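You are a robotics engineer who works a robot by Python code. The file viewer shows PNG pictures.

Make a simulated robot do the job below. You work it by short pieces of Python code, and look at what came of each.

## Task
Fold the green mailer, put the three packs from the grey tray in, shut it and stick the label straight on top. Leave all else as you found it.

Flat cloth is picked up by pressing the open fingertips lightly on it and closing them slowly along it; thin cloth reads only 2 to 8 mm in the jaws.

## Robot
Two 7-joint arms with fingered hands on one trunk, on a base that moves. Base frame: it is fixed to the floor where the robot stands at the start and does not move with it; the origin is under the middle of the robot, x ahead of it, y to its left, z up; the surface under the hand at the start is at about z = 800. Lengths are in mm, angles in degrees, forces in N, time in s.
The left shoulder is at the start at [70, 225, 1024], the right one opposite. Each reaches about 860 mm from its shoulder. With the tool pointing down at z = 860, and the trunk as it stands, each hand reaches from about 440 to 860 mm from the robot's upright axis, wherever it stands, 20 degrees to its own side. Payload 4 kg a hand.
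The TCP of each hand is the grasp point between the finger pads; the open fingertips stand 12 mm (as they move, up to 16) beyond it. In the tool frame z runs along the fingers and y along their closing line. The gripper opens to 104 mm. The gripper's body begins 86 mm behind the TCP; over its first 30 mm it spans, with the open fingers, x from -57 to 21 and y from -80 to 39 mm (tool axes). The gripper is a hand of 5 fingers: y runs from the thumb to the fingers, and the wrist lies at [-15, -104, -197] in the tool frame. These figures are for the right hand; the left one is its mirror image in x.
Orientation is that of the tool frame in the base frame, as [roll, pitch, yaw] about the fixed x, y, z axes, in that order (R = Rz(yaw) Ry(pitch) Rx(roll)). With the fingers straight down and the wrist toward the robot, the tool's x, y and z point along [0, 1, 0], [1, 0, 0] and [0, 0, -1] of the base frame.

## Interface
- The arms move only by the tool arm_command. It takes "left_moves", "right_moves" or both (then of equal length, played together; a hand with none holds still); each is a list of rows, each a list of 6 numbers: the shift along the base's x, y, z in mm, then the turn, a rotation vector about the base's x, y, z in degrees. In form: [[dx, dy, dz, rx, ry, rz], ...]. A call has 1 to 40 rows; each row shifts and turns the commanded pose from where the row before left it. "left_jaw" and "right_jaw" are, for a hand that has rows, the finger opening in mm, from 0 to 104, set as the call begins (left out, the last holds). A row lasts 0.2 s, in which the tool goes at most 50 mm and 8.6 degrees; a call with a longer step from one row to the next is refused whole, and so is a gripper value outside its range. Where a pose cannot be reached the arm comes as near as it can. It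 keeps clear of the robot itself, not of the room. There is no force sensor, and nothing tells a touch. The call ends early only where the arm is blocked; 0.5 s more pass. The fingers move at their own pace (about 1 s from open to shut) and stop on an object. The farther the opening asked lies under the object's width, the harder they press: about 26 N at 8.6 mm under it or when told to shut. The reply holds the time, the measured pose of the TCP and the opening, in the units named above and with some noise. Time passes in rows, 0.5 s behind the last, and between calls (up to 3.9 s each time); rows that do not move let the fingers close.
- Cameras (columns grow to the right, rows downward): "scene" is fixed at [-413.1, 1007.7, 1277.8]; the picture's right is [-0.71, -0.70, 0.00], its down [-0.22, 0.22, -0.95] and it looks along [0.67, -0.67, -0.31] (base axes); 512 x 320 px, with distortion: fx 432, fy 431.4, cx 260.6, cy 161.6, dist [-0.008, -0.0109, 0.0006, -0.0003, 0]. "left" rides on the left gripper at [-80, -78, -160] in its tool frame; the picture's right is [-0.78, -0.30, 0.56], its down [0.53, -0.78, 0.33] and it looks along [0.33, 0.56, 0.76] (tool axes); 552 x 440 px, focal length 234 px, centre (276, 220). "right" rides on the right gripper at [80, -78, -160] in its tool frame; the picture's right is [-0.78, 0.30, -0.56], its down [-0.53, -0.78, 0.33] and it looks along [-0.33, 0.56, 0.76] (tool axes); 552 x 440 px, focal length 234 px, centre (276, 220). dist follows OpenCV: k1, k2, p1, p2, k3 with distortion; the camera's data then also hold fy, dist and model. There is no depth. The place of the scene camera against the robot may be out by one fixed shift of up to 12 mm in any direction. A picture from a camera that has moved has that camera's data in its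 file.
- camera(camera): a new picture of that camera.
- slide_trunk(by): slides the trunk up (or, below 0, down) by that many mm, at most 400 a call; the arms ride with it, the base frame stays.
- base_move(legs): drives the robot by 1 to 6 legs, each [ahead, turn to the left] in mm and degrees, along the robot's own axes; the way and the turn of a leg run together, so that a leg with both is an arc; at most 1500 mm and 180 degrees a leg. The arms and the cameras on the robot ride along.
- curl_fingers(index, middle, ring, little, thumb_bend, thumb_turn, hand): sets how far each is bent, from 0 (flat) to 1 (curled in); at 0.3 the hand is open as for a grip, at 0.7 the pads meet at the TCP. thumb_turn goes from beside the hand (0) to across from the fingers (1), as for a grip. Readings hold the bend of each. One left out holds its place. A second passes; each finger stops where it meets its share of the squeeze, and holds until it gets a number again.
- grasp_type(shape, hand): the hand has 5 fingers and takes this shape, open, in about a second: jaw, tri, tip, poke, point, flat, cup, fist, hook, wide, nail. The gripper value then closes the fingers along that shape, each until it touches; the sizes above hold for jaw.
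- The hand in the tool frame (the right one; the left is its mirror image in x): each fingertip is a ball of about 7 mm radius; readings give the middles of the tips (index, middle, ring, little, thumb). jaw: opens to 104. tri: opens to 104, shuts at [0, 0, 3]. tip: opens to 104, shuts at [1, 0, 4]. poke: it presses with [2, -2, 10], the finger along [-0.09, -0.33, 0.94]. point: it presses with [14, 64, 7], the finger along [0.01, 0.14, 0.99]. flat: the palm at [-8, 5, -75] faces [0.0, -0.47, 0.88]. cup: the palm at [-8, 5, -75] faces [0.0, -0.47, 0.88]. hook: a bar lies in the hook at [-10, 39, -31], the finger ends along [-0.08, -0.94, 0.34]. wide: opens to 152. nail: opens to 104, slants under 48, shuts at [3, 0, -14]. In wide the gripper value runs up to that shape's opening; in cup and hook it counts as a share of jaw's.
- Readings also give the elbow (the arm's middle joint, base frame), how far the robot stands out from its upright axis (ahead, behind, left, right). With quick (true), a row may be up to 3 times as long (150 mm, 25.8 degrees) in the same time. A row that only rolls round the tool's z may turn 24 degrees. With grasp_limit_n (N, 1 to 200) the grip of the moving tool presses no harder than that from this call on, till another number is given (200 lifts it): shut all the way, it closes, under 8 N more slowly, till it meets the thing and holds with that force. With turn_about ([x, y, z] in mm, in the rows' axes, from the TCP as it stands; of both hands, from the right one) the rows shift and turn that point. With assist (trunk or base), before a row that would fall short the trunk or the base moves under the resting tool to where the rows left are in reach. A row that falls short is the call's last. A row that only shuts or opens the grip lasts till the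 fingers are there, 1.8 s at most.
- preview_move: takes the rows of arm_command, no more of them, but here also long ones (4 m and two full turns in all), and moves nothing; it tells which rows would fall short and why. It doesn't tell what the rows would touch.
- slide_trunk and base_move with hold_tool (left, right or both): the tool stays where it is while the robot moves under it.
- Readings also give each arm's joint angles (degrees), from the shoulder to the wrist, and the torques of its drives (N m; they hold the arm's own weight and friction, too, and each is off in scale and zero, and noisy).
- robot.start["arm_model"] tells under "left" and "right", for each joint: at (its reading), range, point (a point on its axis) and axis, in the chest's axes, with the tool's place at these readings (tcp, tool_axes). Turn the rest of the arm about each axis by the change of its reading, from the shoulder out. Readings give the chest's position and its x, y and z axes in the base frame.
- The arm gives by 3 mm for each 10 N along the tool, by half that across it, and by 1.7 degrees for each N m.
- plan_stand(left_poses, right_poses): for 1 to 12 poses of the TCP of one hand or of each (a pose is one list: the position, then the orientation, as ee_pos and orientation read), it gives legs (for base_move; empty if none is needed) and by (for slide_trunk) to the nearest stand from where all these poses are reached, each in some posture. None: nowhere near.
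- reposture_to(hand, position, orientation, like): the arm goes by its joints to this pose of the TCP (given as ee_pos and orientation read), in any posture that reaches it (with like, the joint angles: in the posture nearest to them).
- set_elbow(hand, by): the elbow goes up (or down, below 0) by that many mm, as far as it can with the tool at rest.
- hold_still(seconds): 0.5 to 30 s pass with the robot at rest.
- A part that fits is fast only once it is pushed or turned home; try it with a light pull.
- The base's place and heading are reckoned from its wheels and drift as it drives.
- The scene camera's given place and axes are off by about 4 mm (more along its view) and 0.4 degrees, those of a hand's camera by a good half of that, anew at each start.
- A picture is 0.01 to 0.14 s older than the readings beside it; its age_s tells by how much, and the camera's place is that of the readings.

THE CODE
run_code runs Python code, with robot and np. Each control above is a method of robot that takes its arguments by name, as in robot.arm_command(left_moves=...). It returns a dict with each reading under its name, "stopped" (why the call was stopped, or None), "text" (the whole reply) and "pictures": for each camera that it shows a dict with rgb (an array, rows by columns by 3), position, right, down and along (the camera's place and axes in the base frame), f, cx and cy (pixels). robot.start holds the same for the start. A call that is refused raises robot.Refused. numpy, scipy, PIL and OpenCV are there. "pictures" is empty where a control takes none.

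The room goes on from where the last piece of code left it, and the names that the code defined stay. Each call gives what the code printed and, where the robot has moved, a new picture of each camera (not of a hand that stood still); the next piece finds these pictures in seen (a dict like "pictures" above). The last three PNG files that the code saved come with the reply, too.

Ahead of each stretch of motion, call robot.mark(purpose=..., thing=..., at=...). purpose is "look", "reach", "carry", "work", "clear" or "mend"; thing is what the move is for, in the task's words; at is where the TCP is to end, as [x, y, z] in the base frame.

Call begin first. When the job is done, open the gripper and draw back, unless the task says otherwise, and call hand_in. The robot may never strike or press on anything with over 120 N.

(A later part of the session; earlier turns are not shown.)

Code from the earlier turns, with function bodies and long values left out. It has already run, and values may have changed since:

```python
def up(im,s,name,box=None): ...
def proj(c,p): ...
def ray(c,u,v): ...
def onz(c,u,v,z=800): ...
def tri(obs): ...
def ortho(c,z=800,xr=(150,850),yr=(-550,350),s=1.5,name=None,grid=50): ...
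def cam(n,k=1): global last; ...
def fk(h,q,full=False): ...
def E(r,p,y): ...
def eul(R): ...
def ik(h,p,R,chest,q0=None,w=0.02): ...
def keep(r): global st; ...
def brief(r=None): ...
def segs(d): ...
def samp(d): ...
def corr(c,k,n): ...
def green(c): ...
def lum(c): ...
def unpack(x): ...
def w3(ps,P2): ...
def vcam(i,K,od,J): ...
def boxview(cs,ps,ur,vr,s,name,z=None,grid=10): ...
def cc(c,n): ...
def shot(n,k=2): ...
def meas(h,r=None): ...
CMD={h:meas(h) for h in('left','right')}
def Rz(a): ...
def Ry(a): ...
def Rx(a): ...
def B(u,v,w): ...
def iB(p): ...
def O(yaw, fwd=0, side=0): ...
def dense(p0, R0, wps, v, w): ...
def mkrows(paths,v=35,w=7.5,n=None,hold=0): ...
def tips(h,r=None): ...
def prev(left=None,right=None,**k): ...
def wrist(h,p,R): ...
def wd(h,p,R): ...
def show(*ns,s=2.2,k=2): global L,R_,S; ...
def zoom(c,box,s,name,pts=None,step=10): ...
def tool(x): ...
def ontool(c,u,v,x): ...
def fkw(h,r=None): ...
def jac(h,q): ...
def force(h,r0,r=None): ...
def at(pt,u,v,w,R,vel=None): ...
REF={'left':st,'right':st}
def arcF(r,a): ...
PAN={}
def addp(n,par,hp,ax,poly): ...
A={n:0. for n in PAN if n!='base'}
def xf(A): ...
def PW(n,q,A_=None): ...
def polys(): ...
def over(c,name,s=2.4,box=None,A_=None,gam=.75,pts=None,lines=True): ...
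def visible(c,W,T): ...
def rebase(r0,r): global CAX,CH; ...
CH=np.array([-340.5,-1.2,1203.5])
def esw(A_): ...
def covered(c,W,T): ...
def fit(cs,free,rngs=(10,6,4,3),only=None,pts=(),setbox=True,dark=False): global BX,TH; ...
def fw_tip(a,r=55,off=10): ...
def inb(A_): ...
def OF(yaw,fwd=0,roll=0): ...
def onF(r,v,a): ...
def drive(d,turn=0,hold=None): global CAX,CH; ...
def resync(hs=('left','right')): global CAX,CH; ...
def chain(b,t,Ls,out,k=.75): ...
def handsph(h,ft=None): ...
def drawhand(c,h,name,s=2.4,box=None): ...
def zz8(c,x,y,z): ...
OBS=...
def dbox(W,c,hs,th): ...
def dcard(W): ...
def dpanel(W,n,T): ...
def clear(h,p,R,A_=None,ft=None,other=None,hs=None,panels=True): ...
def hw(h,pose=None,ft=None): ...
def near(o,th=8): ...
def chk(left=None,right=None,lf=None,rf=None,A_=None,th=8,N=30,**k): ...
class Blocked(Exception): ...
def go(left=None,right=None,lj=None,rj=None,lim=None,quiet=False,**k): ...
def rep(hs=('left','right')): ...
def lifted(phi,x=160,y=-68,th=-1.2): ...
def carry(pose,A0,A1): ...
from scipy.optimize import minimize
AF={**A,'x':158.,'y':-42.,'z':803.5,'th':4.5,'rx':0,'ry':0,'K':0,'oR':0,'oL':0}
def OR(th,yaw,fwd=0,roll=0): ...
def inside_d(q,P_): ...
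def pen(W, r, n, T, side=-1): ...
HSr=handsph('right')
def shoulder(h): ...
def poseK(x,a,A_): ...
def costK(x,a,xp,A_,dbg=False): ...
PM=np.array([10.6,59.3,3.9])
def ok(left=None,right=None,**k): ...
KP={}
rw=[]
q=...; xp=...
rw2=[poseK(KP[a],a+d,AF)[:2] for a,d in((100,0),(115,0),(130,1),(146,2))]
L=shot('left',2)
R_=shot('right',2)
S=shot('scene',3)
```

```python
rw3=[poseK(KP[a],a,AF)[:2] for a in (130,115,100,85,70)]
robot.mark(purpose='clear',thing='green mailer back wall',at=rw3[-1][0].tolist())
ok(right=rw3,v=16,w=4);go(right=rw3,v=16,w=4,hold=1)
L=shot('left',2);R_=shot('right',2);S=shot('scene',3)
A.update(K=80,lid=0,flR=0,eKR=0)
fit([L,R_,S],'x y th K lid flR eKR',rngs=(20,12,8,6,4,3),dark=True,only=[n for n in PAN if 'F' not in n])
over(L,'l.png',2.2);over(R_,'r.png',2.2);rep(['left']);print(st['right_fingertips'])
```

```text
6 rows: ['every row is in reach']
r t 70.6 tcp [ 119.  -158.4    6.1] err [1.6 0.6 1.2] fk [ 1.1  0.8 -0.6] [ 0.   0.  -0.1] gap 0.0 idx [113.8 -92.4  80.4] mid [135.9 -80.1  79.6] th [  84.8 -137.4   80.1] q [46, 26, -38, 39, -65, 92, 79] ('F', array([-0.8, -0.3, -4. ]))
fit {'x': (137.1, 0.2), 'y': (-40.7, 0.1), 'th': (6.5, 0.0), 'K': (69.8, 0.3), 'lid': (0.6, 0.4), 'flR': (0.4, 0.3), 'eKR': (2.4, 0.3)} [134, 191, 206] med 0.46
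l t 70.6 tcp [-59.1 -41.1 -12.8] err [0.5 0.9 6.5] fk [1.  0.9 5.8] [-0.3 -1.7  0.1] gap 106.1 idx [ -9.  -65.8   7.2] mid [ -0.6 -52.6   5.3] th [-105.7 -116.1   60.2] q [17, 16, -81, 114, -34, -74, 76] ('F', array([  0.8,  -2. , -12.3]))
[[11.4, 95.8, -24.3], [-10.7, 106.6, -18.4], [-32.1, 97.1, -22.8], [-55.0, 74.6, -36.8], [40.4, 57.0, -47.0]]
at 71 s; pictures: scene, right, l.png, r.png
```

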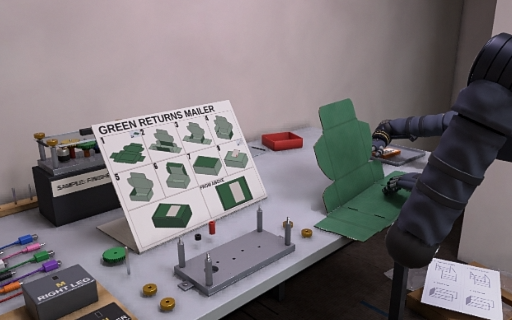

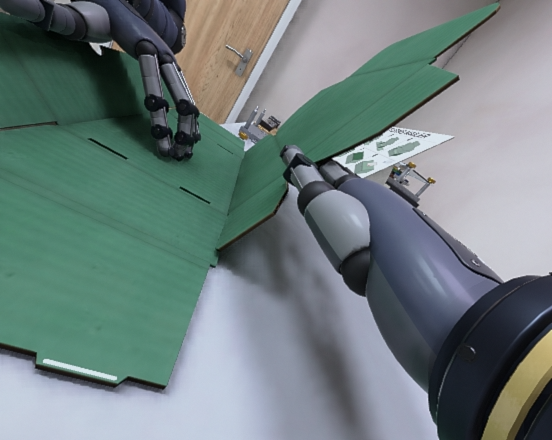

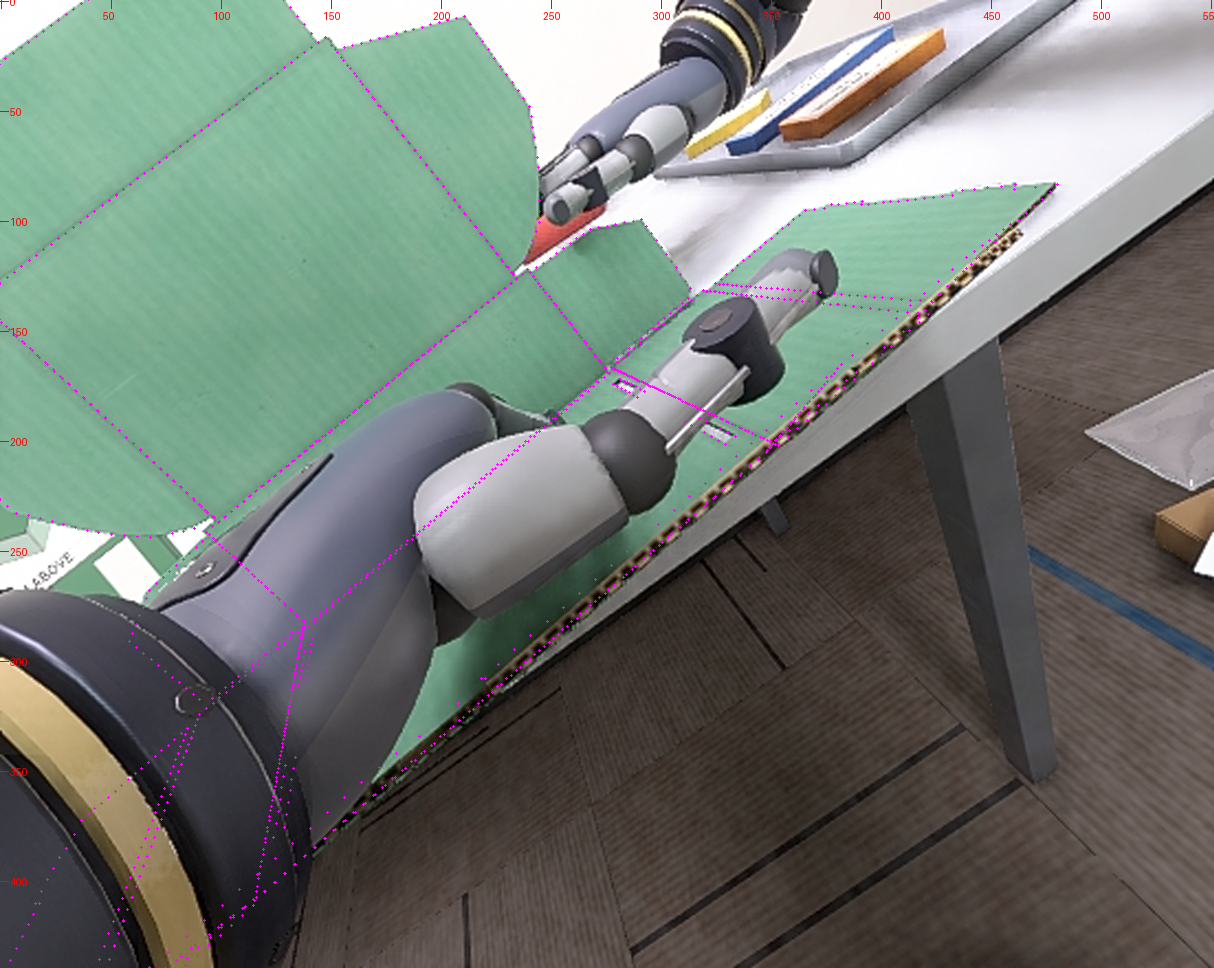

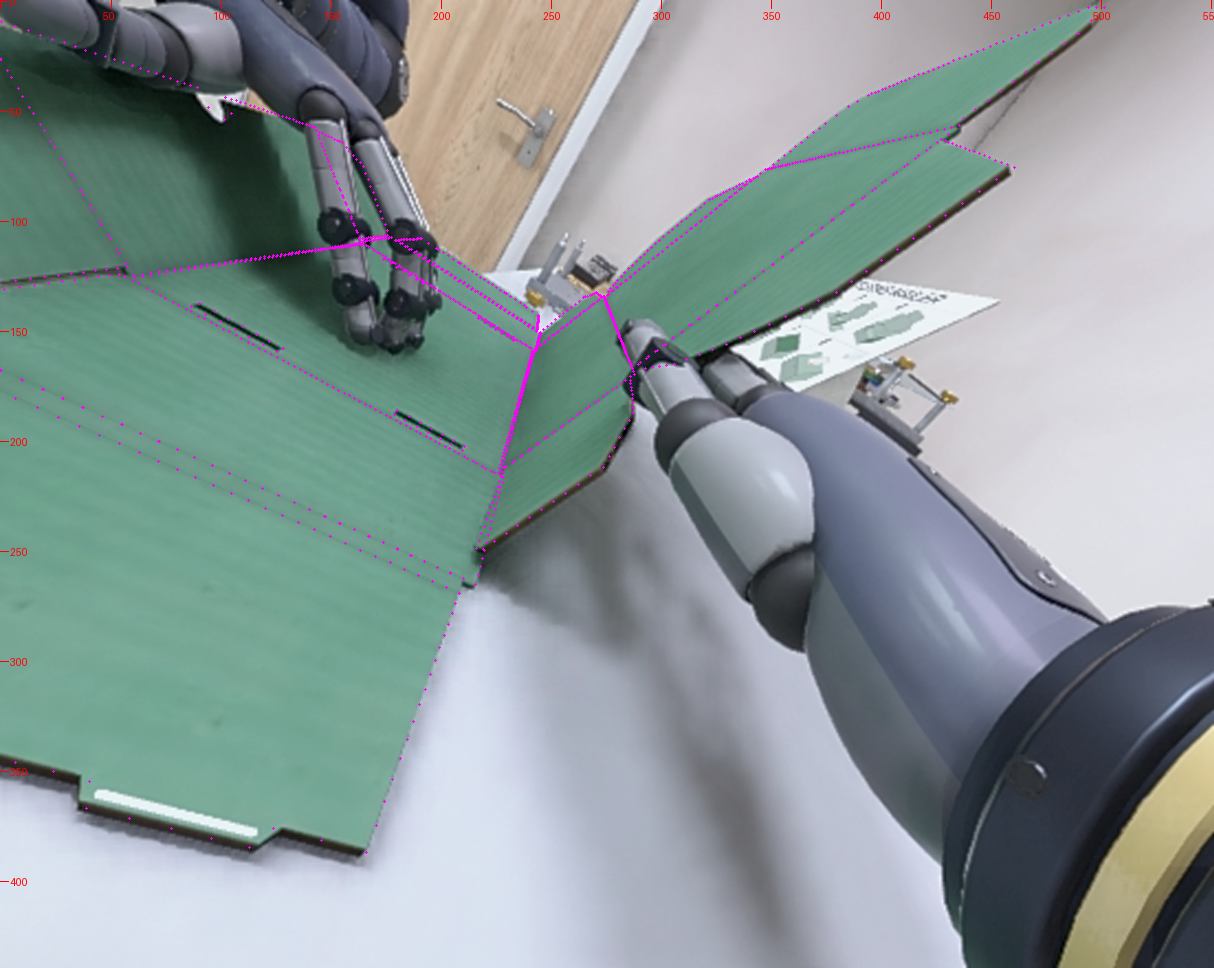

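```python
rw3=[poseK(KP[a],a,AF)[:2] for a in (55,)]
ok(right=rw3,v=16,w=4);go(right=rw3,v=16,w=4,hold=1)
L=shot('left',2);R_=shot('right',2);S=shot('scene',3)
A.update(K=63)
fit([L,R_,S],'x y th K lid flR eKR',rngs=(20,12,8,6,4,3),dark=True,only=[n for n in PAN if 'F' not in n])
A['F']=44;fit([R_],'F',dark=True,only=['F','eFR','eFL'])
over(R_,'r.png',2.2);print(st['right_fingertips']);print(near(clear('right',*meas('right')),15))
```

```text
2 rows: ['every row is in reach']
r t 71.7 tcp [ 134.3 -161.1   -1.3] err [2.1 1.  0.5] fk [ 2.1  0.  -0.6] [ 0.1  0.2 -0. ] gap 0.0 idx [136.3 -91.2  69.4] mid [159.3 -80.8  67.6] th [ 103.7 -133.5   72.2] q [47, 26, -39, 38, -67, 88, 82] ('F', array([-0.3, -0.7, -3.2]))
fit {'x': (137.8, 0.2), 'y': (-40.2, 0.1), 'th': (6.5, 0.0), 'K': (59.7, 0.3), 'lid': (0.2, 0.4), 'flR': (0.7, 0.3), 'eKR': (2.6, 0.3)} [193, 189, 202] med 0.5
fit {'F': (41.3, 0.6)} [21] med 1.31
[[11.4, 95.8, -24.3], [-10.7, 106.6, -18.4], [-32.1, 97.1, -22.8], [-55.0, 74.6, -36.8], [40.4, 57.0, -47.0]]
{'lid': (7.6, 'idx3'), 'eKR': (3.5, 'th2'), 'flR': (1.2, 'idx1')}
at 72 s; pictures: scene, right, r.png
```

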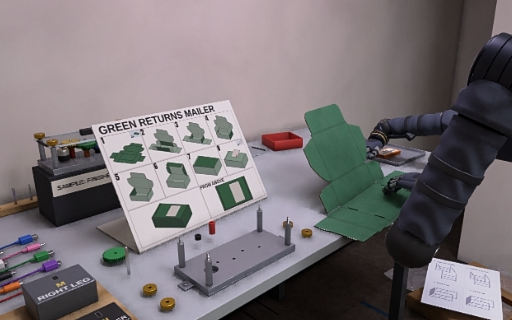

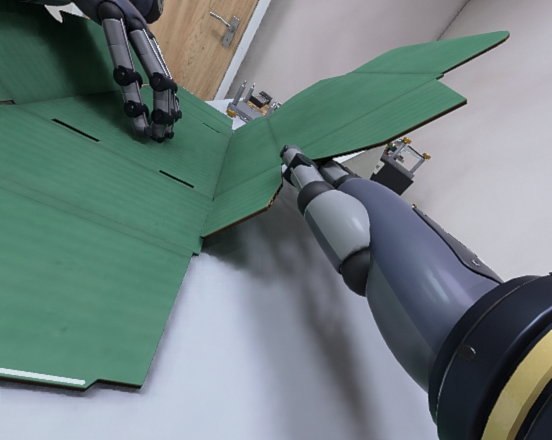

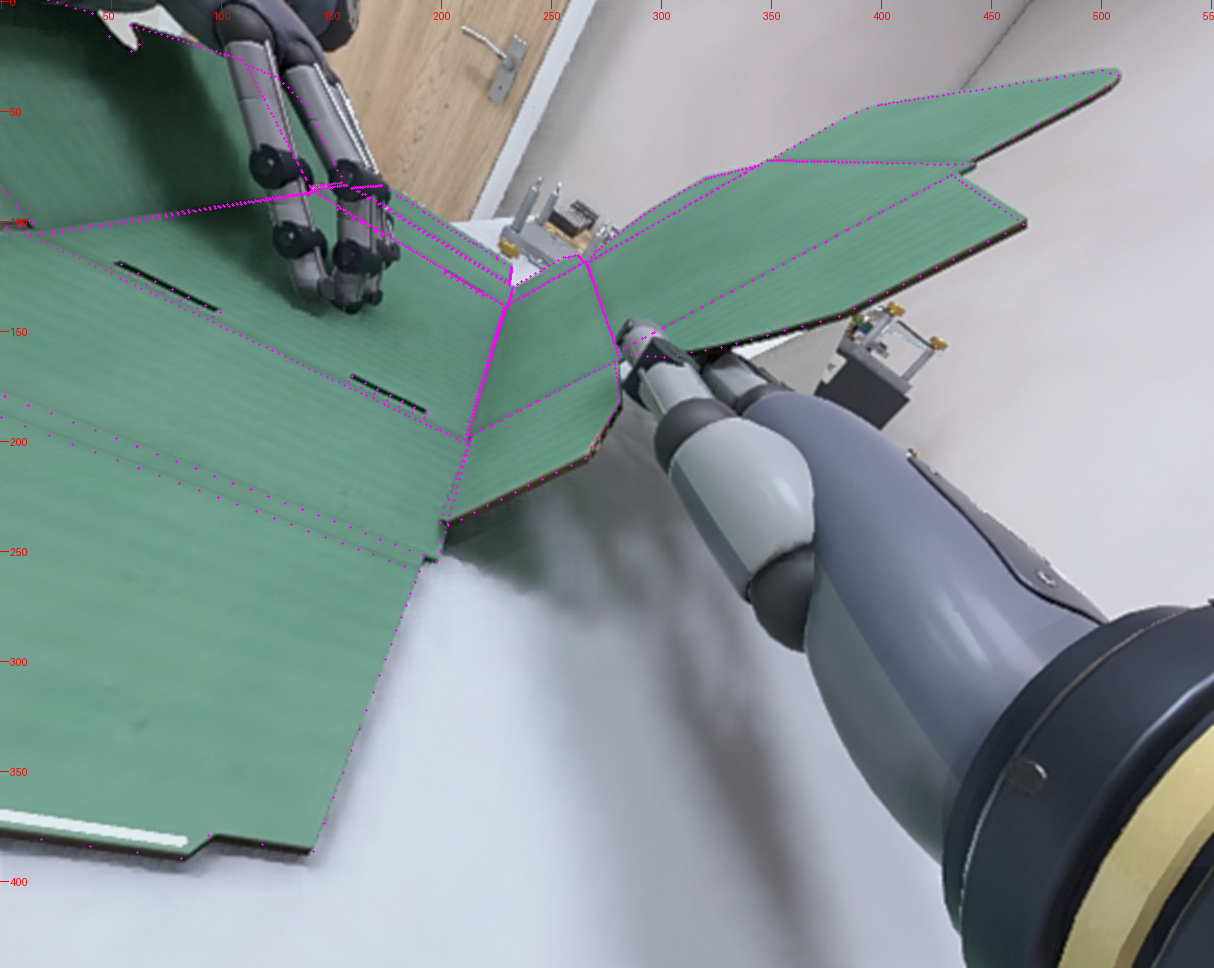

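```python
AF.update(x=137.8,y=-40.3,th=6.5,F=42,eKR=0,lid=0);A['F']=42;BX=np.array([137.8,-40.3,803.5]);TH=6.5
Rh=O(68,22,-10)
lw=[at(PM,-3,-52,14,CMD['left'][1],10),at(PM,-38,-52,15,Rh,15),at(PM,-38,-52,-4,Rh,7)]
chk(left=lw[:2]+[at(PM,-38,-52,7,Rh)]);prev(left=lw)
hl=hw('left',at(PM,-38,-52,7,Rh))
for K_ in (150,160,170,176):
    for l in range(0,-60,-2):
        T=xf({**AF,'K':K_,'lid':l})
        if min((dpanel(hl[0],n,T)-hl[1]).min() for n in('lid','tuck','flR'))>0 and max(pen(*hl,n,T,side=1).max() for n in('lid','tuck'))<=0:break
    print(K_,l,(dpanel(hl[0],'K',T)-hl[1]).min().round(1))
def cost2(x,a,xp):
    A_={**AF,'lid':min(0,(150-a)*1.5)};p,R,T=poseK(x,a,A_);C,r,nm=HSr;W=C@R.T+p
    c={n:pen(W,r,n,T).max() for n in('K','lid','eKR','flR')}
    ob={k:(dbox(W,*OBS[k])-r).min() for k in('table','tray','packs')}
    d=np.linalg.norm(wrist('right',p,R)-shoulder('right'))
    J=(c['K']**2+c['lid']**2)*.5+c['eKR']**2*.5+c['flR']**2*.05+sum(max(0,9-v)**2 for v in ob.values())+max(0,d-612)**2
    J+=((x-xp)**2*[.004,.004,.004,.004,.01]).sum()+.001*x[2]**2+max(0,-92-x[4])**2+.02*(x[3]-(80 if a<110 else 62))**2
    if a>105:J+=.02*(x[1]-np.interp(a,[100,150],[30,-12]))**2+.005*(x[0]-195)**2
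    cost2.dbg=({k:round(float(v),1) for k,v in {**c,**ob}.items()},round(d));return J
xp=KP[85].copy();KQ={};q=st['right_joint angles']
for a in (100,112,124,136,148,160,170,178):
    s=minimize(cost2,xp,args=(a,xp),method='Powell',options=dict(xtol=.1,ftol=1e-3));xp=s.x;KQ[a]=xp;cost2(xp,a,xp)
    p,R,_=poseK(xp,a,AF);q,e,el=ik('right',p,R,CH,q);print(a,xp.round(),cost2.dbg,q.round(),round(e,1))
prev(right=[poseK(KP[a],a,AF)[:2] for a in(70,85)]+[poseK(KQ[a],a,AF)[:2] for a in KQ],v=14,w=5)
```

```text
chk left {'table': (-8.1, 'mid3', 0.0), 'base': (-8.5, 'ring3', 0.03), 'F': (-4.2, 'th1', 0.0), 'eFR': (6.6, 'th3', 0.0)}
7 rows: ['every row is in reach']
150 0 34.6
160 -18 27.3
170 -40 23.2
176 -50 22.2
100 [181.  34.   3.  81. -92.] ({'K': 0.0, 'lid': 0.0, 'eKR': 0.0, 'flR': 0.0, 'table': 52.3, 'tray': 41.1, 'packs': 45.8}, 581) [ 36.  34. -36.  58. -63.  88.  82.] 0.0
112 [189.  22.   2.  65. -92.] ({'K': 0.0, 'lid': 0.0, 'eKR': 0.0, 'flR': 0.0, 'table': 55.5, 'tray': 66.5, 'packs': 66.4}, 576) [ 41.  35. -42.  60. -71.  91.  83.] 0.0
124 [192.  12.   2.  63. -92.] ({'K': 0.0, 'lid': 0.0, 'eKR': 0.0, 'flR': 0.0, 'table': 47.0, 'tray': 96.7, 'packs': 96.9}, 553) [ 43.  37. -45.  68. -78.  89.  88.] 0.0
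136 [194.   2.   1.  62. -92.] ({'K': 0.0, 'lid': 0.0, 'eKR': 0.0, 'flR': 0.0, 'table': 38.2, 'tray': 117.5, 'packs': 127.7}, 523) [ 44.  40. -48.  78. -85.  88.  95.] 0.0
148 [194.  -8.   1.  62. -92.] ({'K': 0.0, 'lid': 0.0, 'eKR': 0.0, 'flR': 0.0, 'table': 27.8, 'tray': 136.9, 'packs': 156.9}, 492) [ 46.  42. -51.  87. -93.  88. 103.] 0.0
160 [194. -11.  -1.  62. -92.] ({'K': 0.1, 'lid': 0.0, 'eKR': 0.0, 'flR': 0.0, 'table': 17.2, 'tray': 137.1, 'packs': 161.0}, 481) [ 45.  43. -52.  90. -96.  87. 104.] 0.0
170 [193.  -9. -13.  62. -92.] ({'K': 0.6, 'lid': 0.0, 'eKR': 0.0, 'flR': 0.0, 'table': 10.5, 'tray': 127.2, 'packs': 154.3}, 478) [ 42.  44. -51.  91. -96.  82.  92.] 0.0
178 [194.  -5. -30.  65. -92.] ({'K': 0.0, 'lid': 0.0, 'eKR': 0.0, 'flR': 0.0, 'table': 7.0, 'tray': 115.9, 'packs': 144.1}, 483) [ 39.  44. -48.  90. -92.  78.  71.] 0.0
20 rows: ['every row is in reach']
at 72 s; pictures: scene
```

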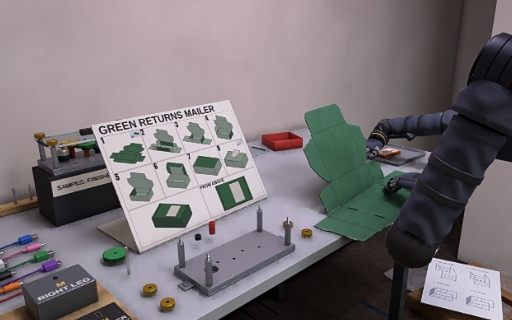

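```python
robot.mark(purpose='reach',thing='green mailer base',at=lw[-1][0].tolist())
go(left=lw)
rw=[poseK(KP[a],a,AF)[:2] for a in(70,85)]+[poseK(KQ[a],a+(a>140)*5,AF)[:2] for a in (100,112,124,136,148)]
robot.mark(purpose='work',thing='green mailer back wall',at=rw[-1][0].tolist())
ok(right=rw,v=14,w=5);go(right=rw,v=14,w=5)
L=shot('left',2);R_=shot('right',2);S=shot('scene',3)
A.update(K=146,lid=0,flR=0,eKR=0)
fit([L,R_,S],'x y th K lid',rngs=(20,12,8,6,4,3),dark=True,only=[n for n in PAN if 'F' not in n])
over(L,'l.png',2.2);over(R_,'r.png',2.2);over(S,'s.png',6,(280,110,460,260));rep(['left']);print(st['right_fingertips'])
```

```text
l t 73.6 tcp [-95.2 -39.  -14.1] err [-0.7  0.6  6.8] fk [-0.5  0.1  5.7] [-0.4 -1.2  0.1] gap 106.1 idx [-46.7 -65.3   7.6] mid [-37.2 -51.5   5.8] th [-146.4 -108.3   61.3] q [14, 19, -84, 117, -39, -71, 78] ('F', array([ -1.9,   0.6, -11.2]))
14 rows: ['every row is in reach']
r t 76.9 tcp [  58.  -187.6   27.4] err [ 4.2 -1.5  2.3] fk [ 3.8 -0.8  0.7] [ 1.2 -0.1 -0.8] gap 0.0 idx [ 26.2 -89.5  43.8] mid [ 45.1 -79.8  32.3] th [   6.3 -138.    65.1] q [45, 42, -50, 86, -93, 87, 103] ('F', array([ -3.9,   1.9, -13.4]))
fit {'x': (136.2, 0.2), 'y': (-39.6, 0.2), 'th': (6.1, 0.1), 'K': (133.8, 0.3), 'lid': (8.3, 0.4)} [70, 109, 174] med 0.56
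l t 76.9 tcp [-93.6 -41.3 -11.8] err [-0.8 -0.2  9.1] fk [0.4 1.1 6.9] [-0.5 -1.6  0.3] gap 106.1 idx [-45.  -67.   10.3] mid [-37.2 -51.8   6.3] th [-144.5 -111.    63.5] q [14, 19, -84, 117, -40, -71, 79] ('F', array([ -1. ,  -1.5, -14.8]))
[[9.9, 99.8, -29.1], [-10.7, 106.6, -18.4], [-32.1, 97.1, -22.8], [-55.0, 74.6, -36.8], [39.9, 54.4, -44.7]]
at 78 s; pictures: scene, right, left, l.png, r.png, s.png
```

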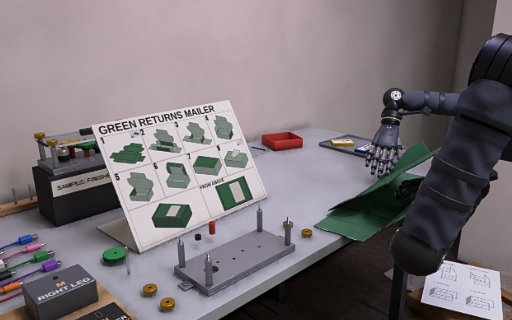

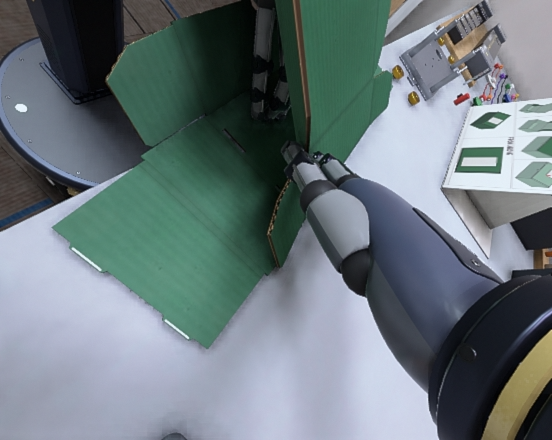

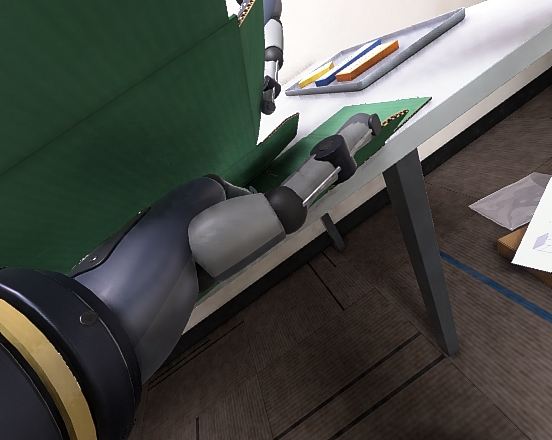

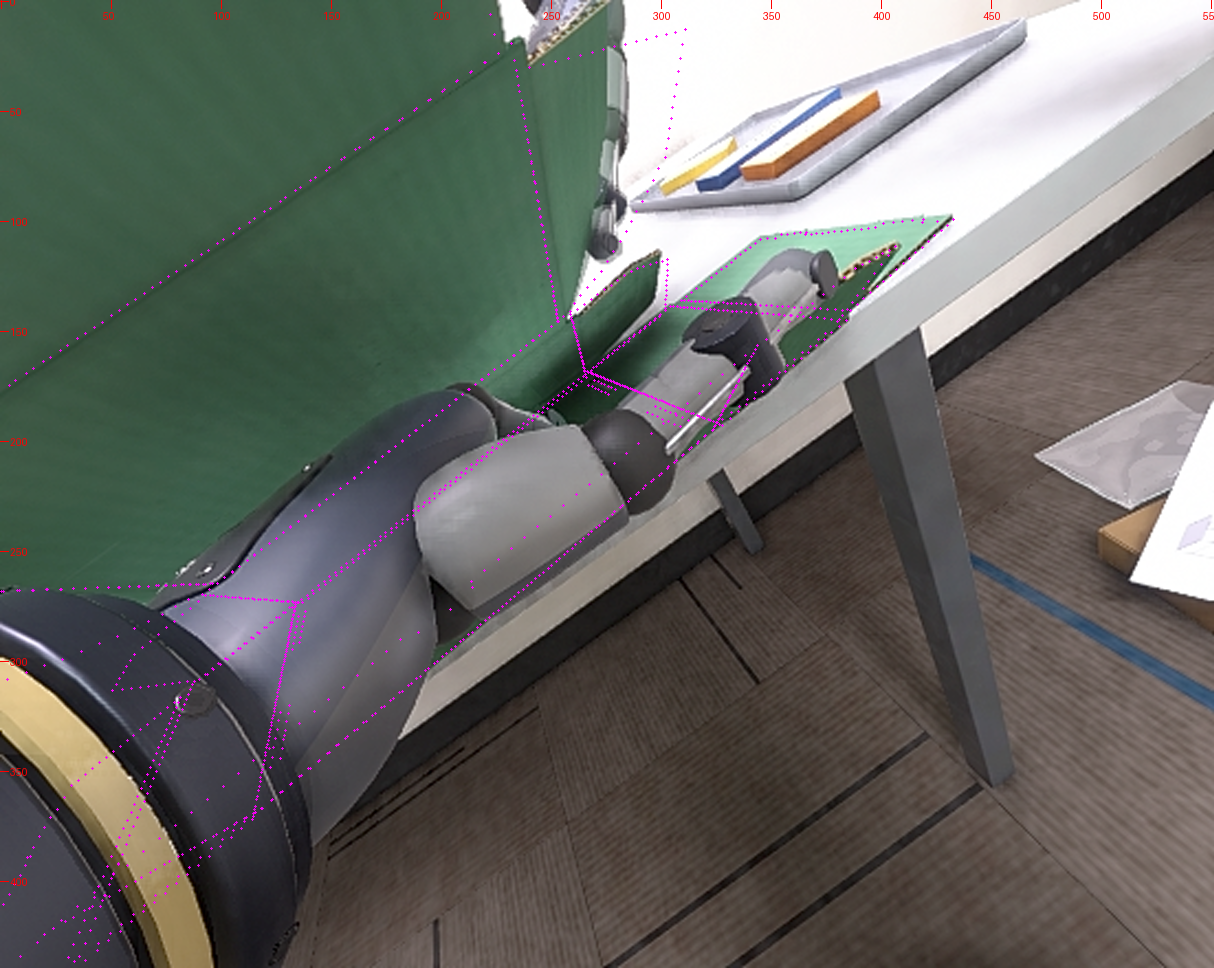

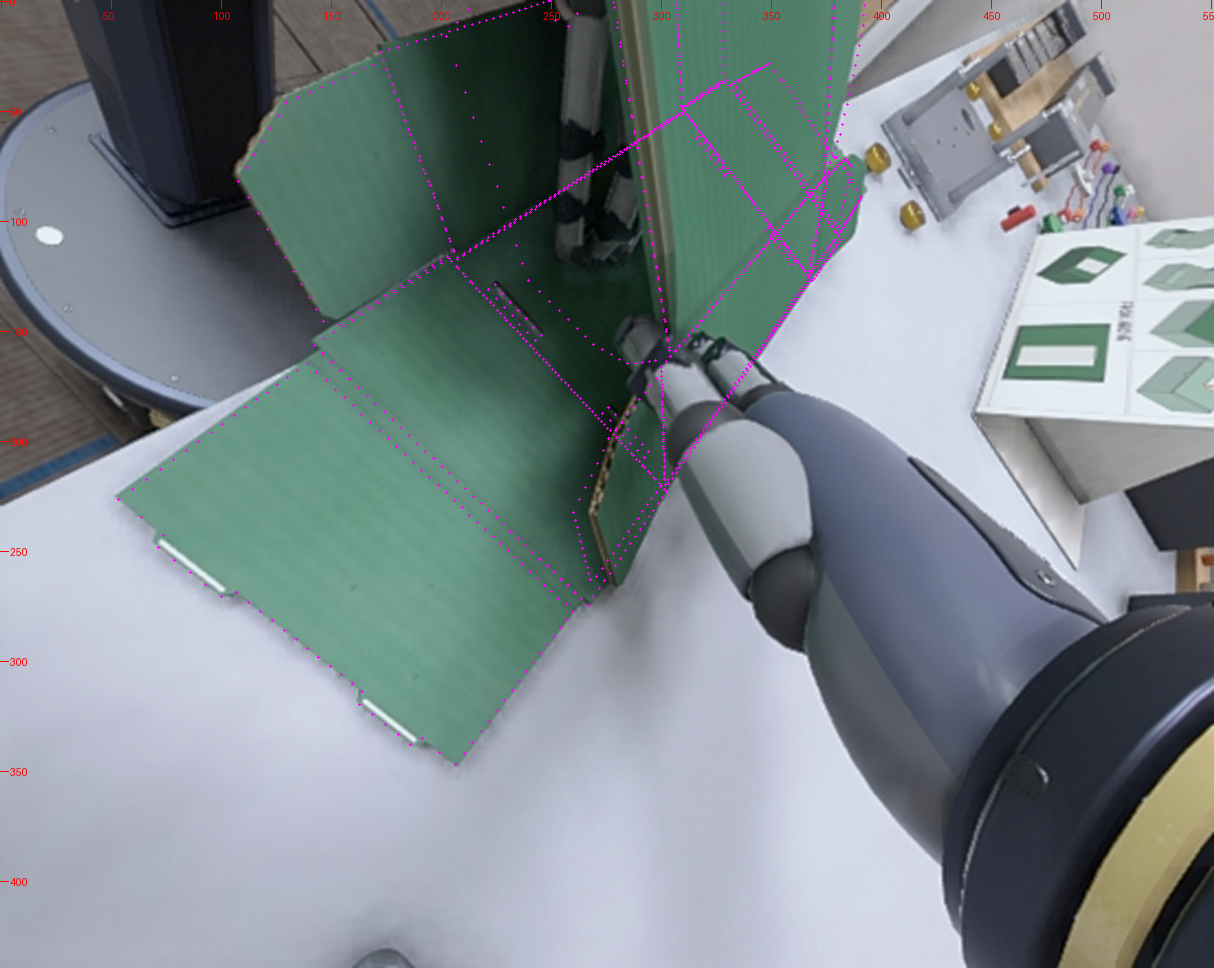

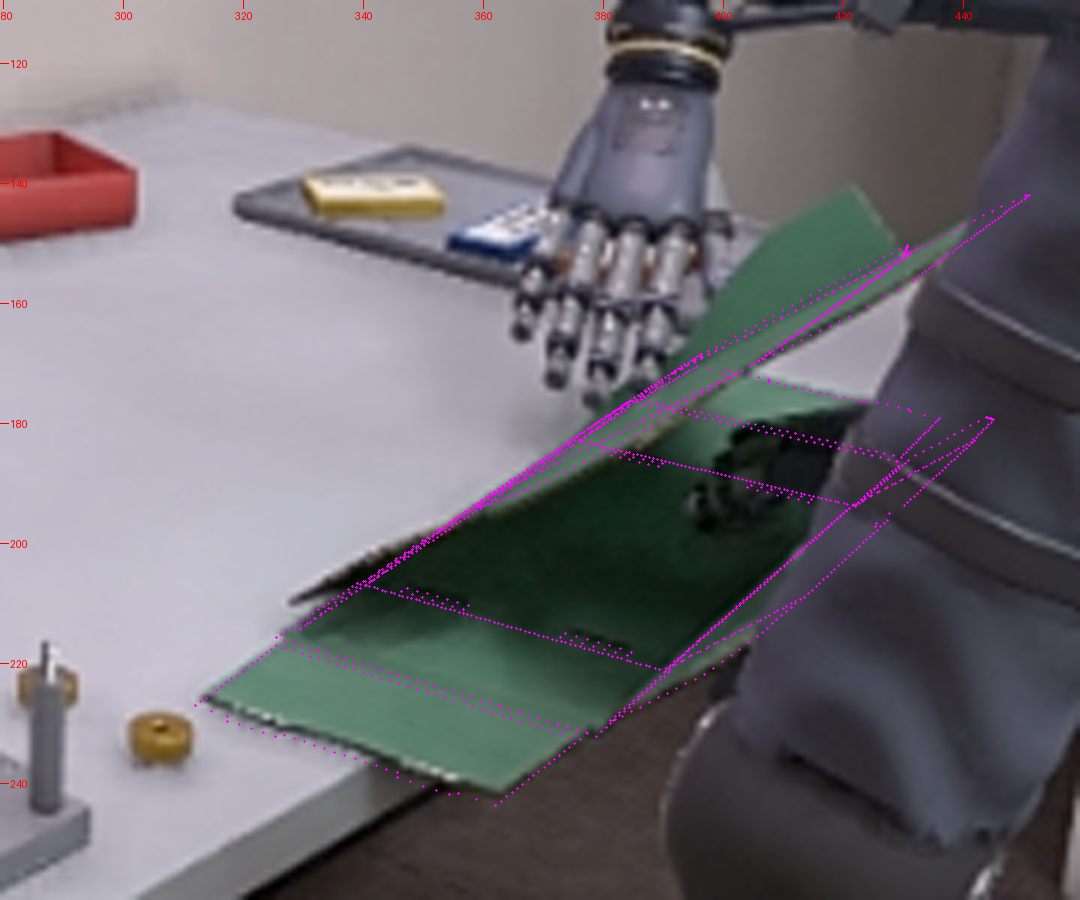

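```python
keep(robot.hold_still(seconds=8));rep(['right'])
rw3=[poseK(KQ[a],a,AF)[:2] for a in (136,124,112,100)]+[poseK(KP[a],a,AF)[:2] for a in(85,70,55)]
robot.mark(purpose='clear',thing='green mailer back wall',at=rw3[-1][0].tolist())
ok(right=rw3,v=16,w=5);go(right=rw3,v=16,w=5,hold=1)
L=shot('left',2);R_=shot('right',2);S=shot('scene',3)
A.update(K=65,lid=0,flR=-20,eKR=-5)
fit([L,R_,S],'x y th K lid flR eKR eKL',rngs=(20,12,8,6,4,3),dark=True,only=[n for n in PAN if 'F' not in n])
over(L,'l.png',2.2);over(R_,'r.png',2.2);print(near(clear('right',*meas('right')),15))
```

```text
r t 85.8 tcp [  58.9 -184.6   30.9] err [1.7 1.6 5.8] fk [3.3 2.5 4.1] [ 1.9  0.1 -1.3] gap 96.2 idx [ 26.1 -90.7  44.7] mid [ 46.1 -76.8  37.1] th [   7.2 -132.8   71.2] q [45, 42, -50, 87, -92, 87, 103] ('F', array([ -1.3,  -4.8, -17.9]))
13 rows: ['every row is in reach']
r t 89.2 tcp [ 133.8 -159.9   -1.3] err [0.6 0.6 0.5] fk [ 1.9  0.8 -0.9] [-0.2 -0.2  0.1] gap 96.2 idx [135.6 -89.7  70.3] mid [158.  -79.1  67.2] th [ 102.8 -131.5   71.7] q [46, 27, -39, 40, -67, 87, 82] ('F', array([ 0. ,  0.2, -3.1]))
fit {'x': (136.4, 0.2), 'y': (-41.4, 0.1), 'th': (6.2, 0.0), 'K': (72.2, 0.3), 'lid': (-1.0, 0.4), 'flR': (-20.0, 0.3), 'eKR': (-2.8, 0.3), 'eKL': (-2.1, 0.5)} [154, 167, 215] med 0.48
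{'K': (13.2, 'th3'), 'eKR': (2.8, 'th2'), 'flR': (-1.7, 'th3')}
at 89 s; pictures: scene, right, l.png, r.png
```

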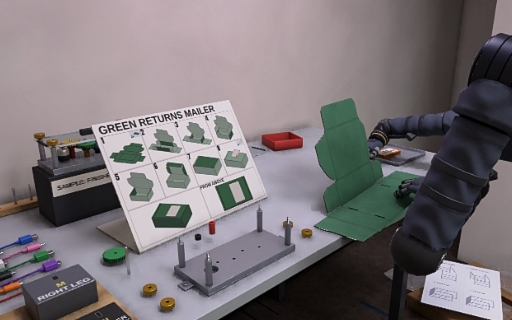

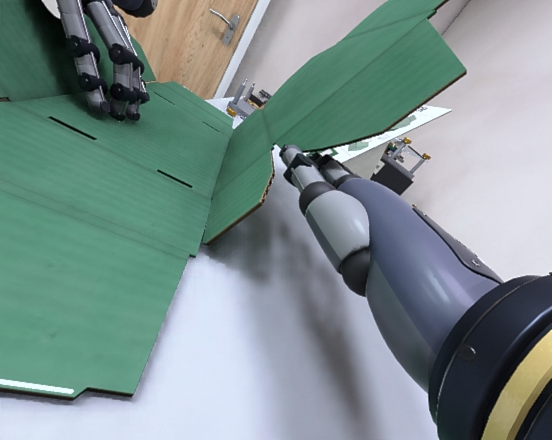

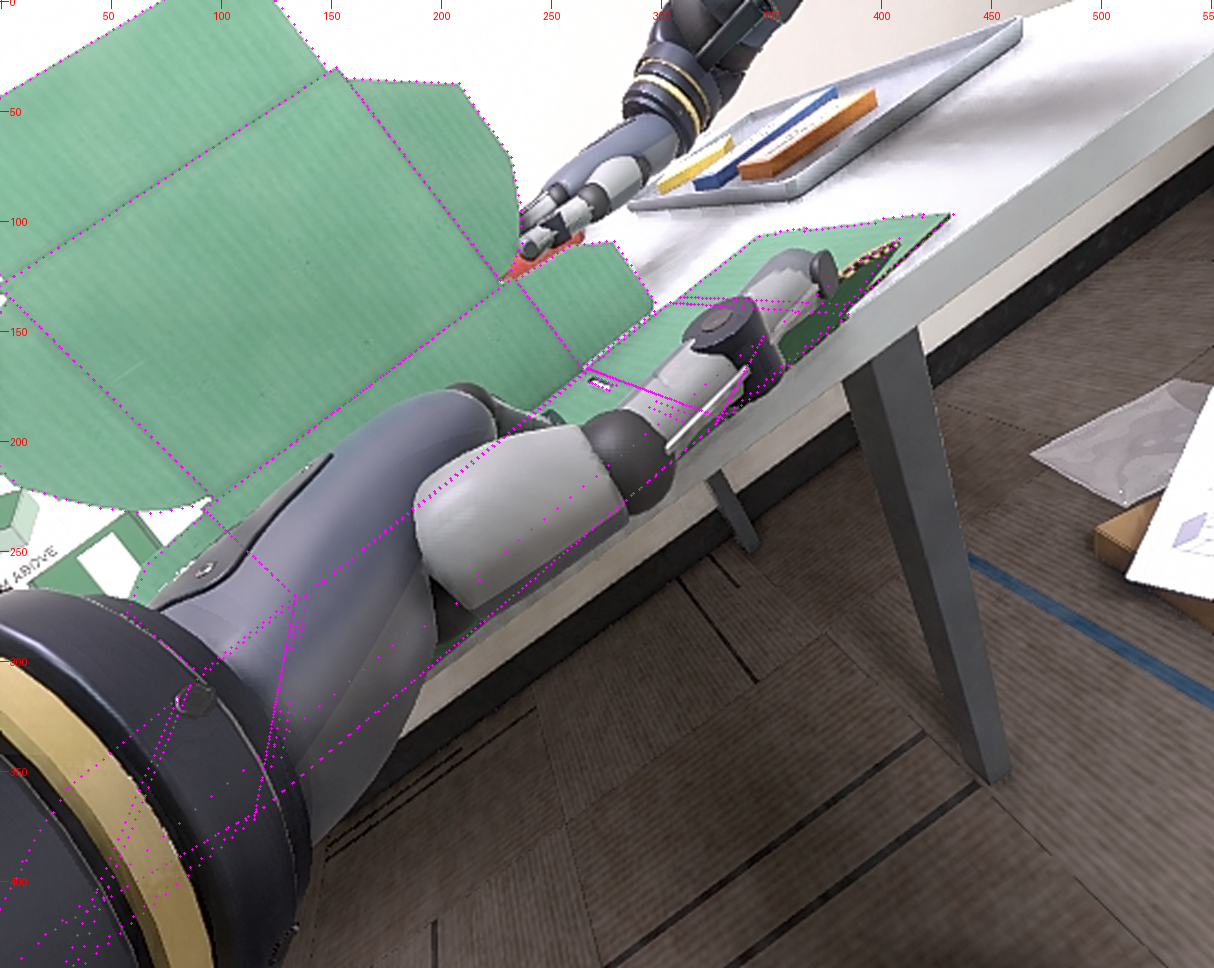

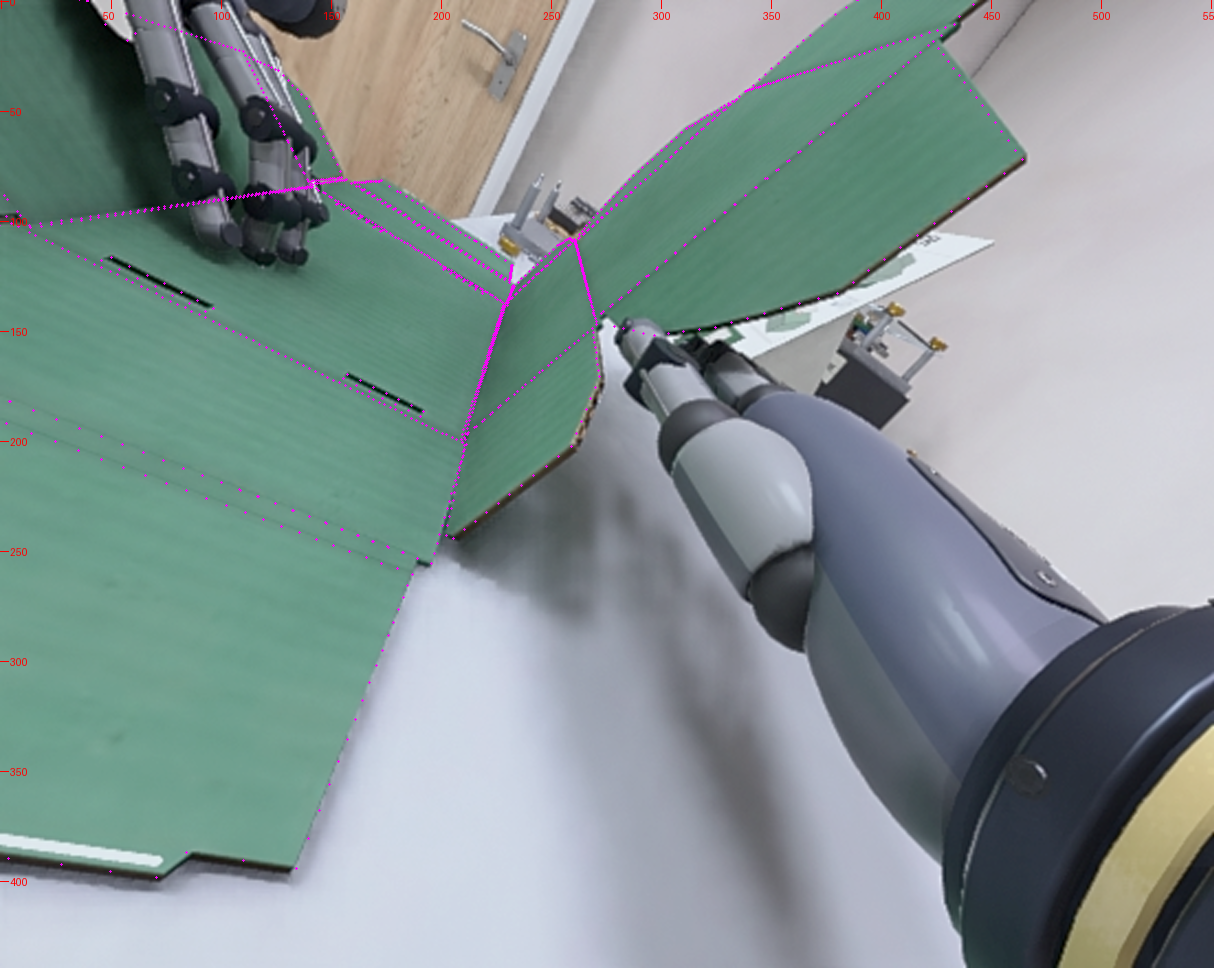

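```python
import time
t0=time.time();keep(robot.hold_still(seconds=12));print('wall s',time.time()-t0,st['time_s'])
L=shot('left',2);R_=shot('right',2);S=shot('scene',3)
fit([L,R_,S],'K flR',rngs=(8,6,4,3),dark=True,only=[n for n in PAN if 'F' not in n])
fit([R_],'F',dark=True,only=['F','eFR','eFL'])
```

```text
wall s 10.779596328735352 101.2
fit {'K': (69.2, 0.0), 'flR': (-20.5, 0.3)} [164, 179, 219] med 0.48
fit {'F': (40.4, 0.7)} [13] med 0.27
at 101 s; pictures: scene
```

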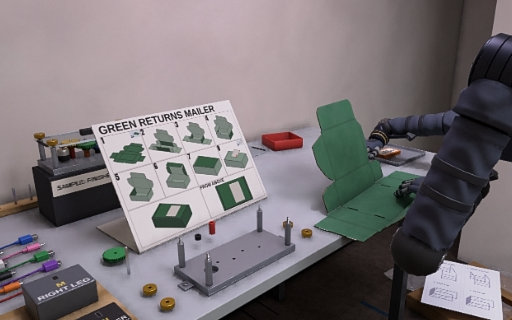

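```python
A.update(F=41,K=68);BX=np.array([A['x'],A['y'],803.5]);TH=A['th']
FT_shut=np.array([[-6,7,4],[11,7,4],[27,8,0],[42,10,-12],[0,-8,3.]])
pr,Rr=CMD['right']
rw=[(pr+Rz(TH)@np.array([3,-70,0]),Rr),(B(60,-330,70),O(150,20))]
lw=[at(PM,-30,-48,40,O(64,20,-10)),at(PM,0,-35,100,O(45,12,-8)),(B(20,30,105),O(10,0))]
chk(left=lw,right=rw);prev(left=lw,right=rw,v=30)
```

```text
chk left {'table': (-9.2, 'mid3', 0.0), 'base': (-7.8, 'idx3', 0.0), 'F': (0.1, 'palm', 0.0)}
 chk right {'eKR': (-0.0, 'th2', 0.0), 'flR': (-0.9, 'idx1', 0.0)}
10 rows: ['every row is in reach']
at 101 s; pictures: scene
```

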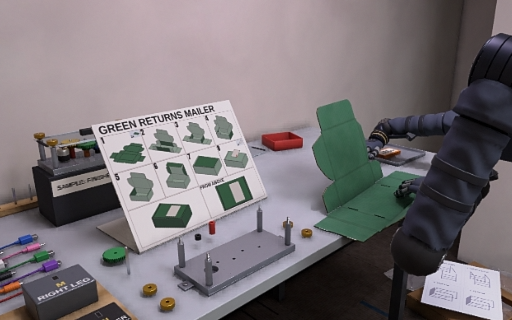

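```python
import inspect
print(A); print(BX,TH)
for k in ['scene','left','right']:
    shot(k,2) if False else None
```

```text
{'F': 41, 'K': 68, 'lid': -1.0014120966223619, 'tuck': 0.0, 'eKL': -2.0713946390443745, 'eFL': 0.0, 'flL': 0.0, 'oL': 0, 'sL': 0.0, 'iL': 0.0, 'eKR': -2.771402853584621, 'eFR': 0.0, 'flR': -20.455193498199225, 'oR': 0, 'sR': 0.0, 'iR': 0.0, 'x': 136.3692302140099, 'y': -41.442550588190656, 'z': 803.5, 'th': 6.172395466383397, 'rx': 0, 'ry': 0}
[136.36923021 -41.44255059 803.5       ] 6.172395466383397
at 101 s; pictures: none, as the robot has not moved
```

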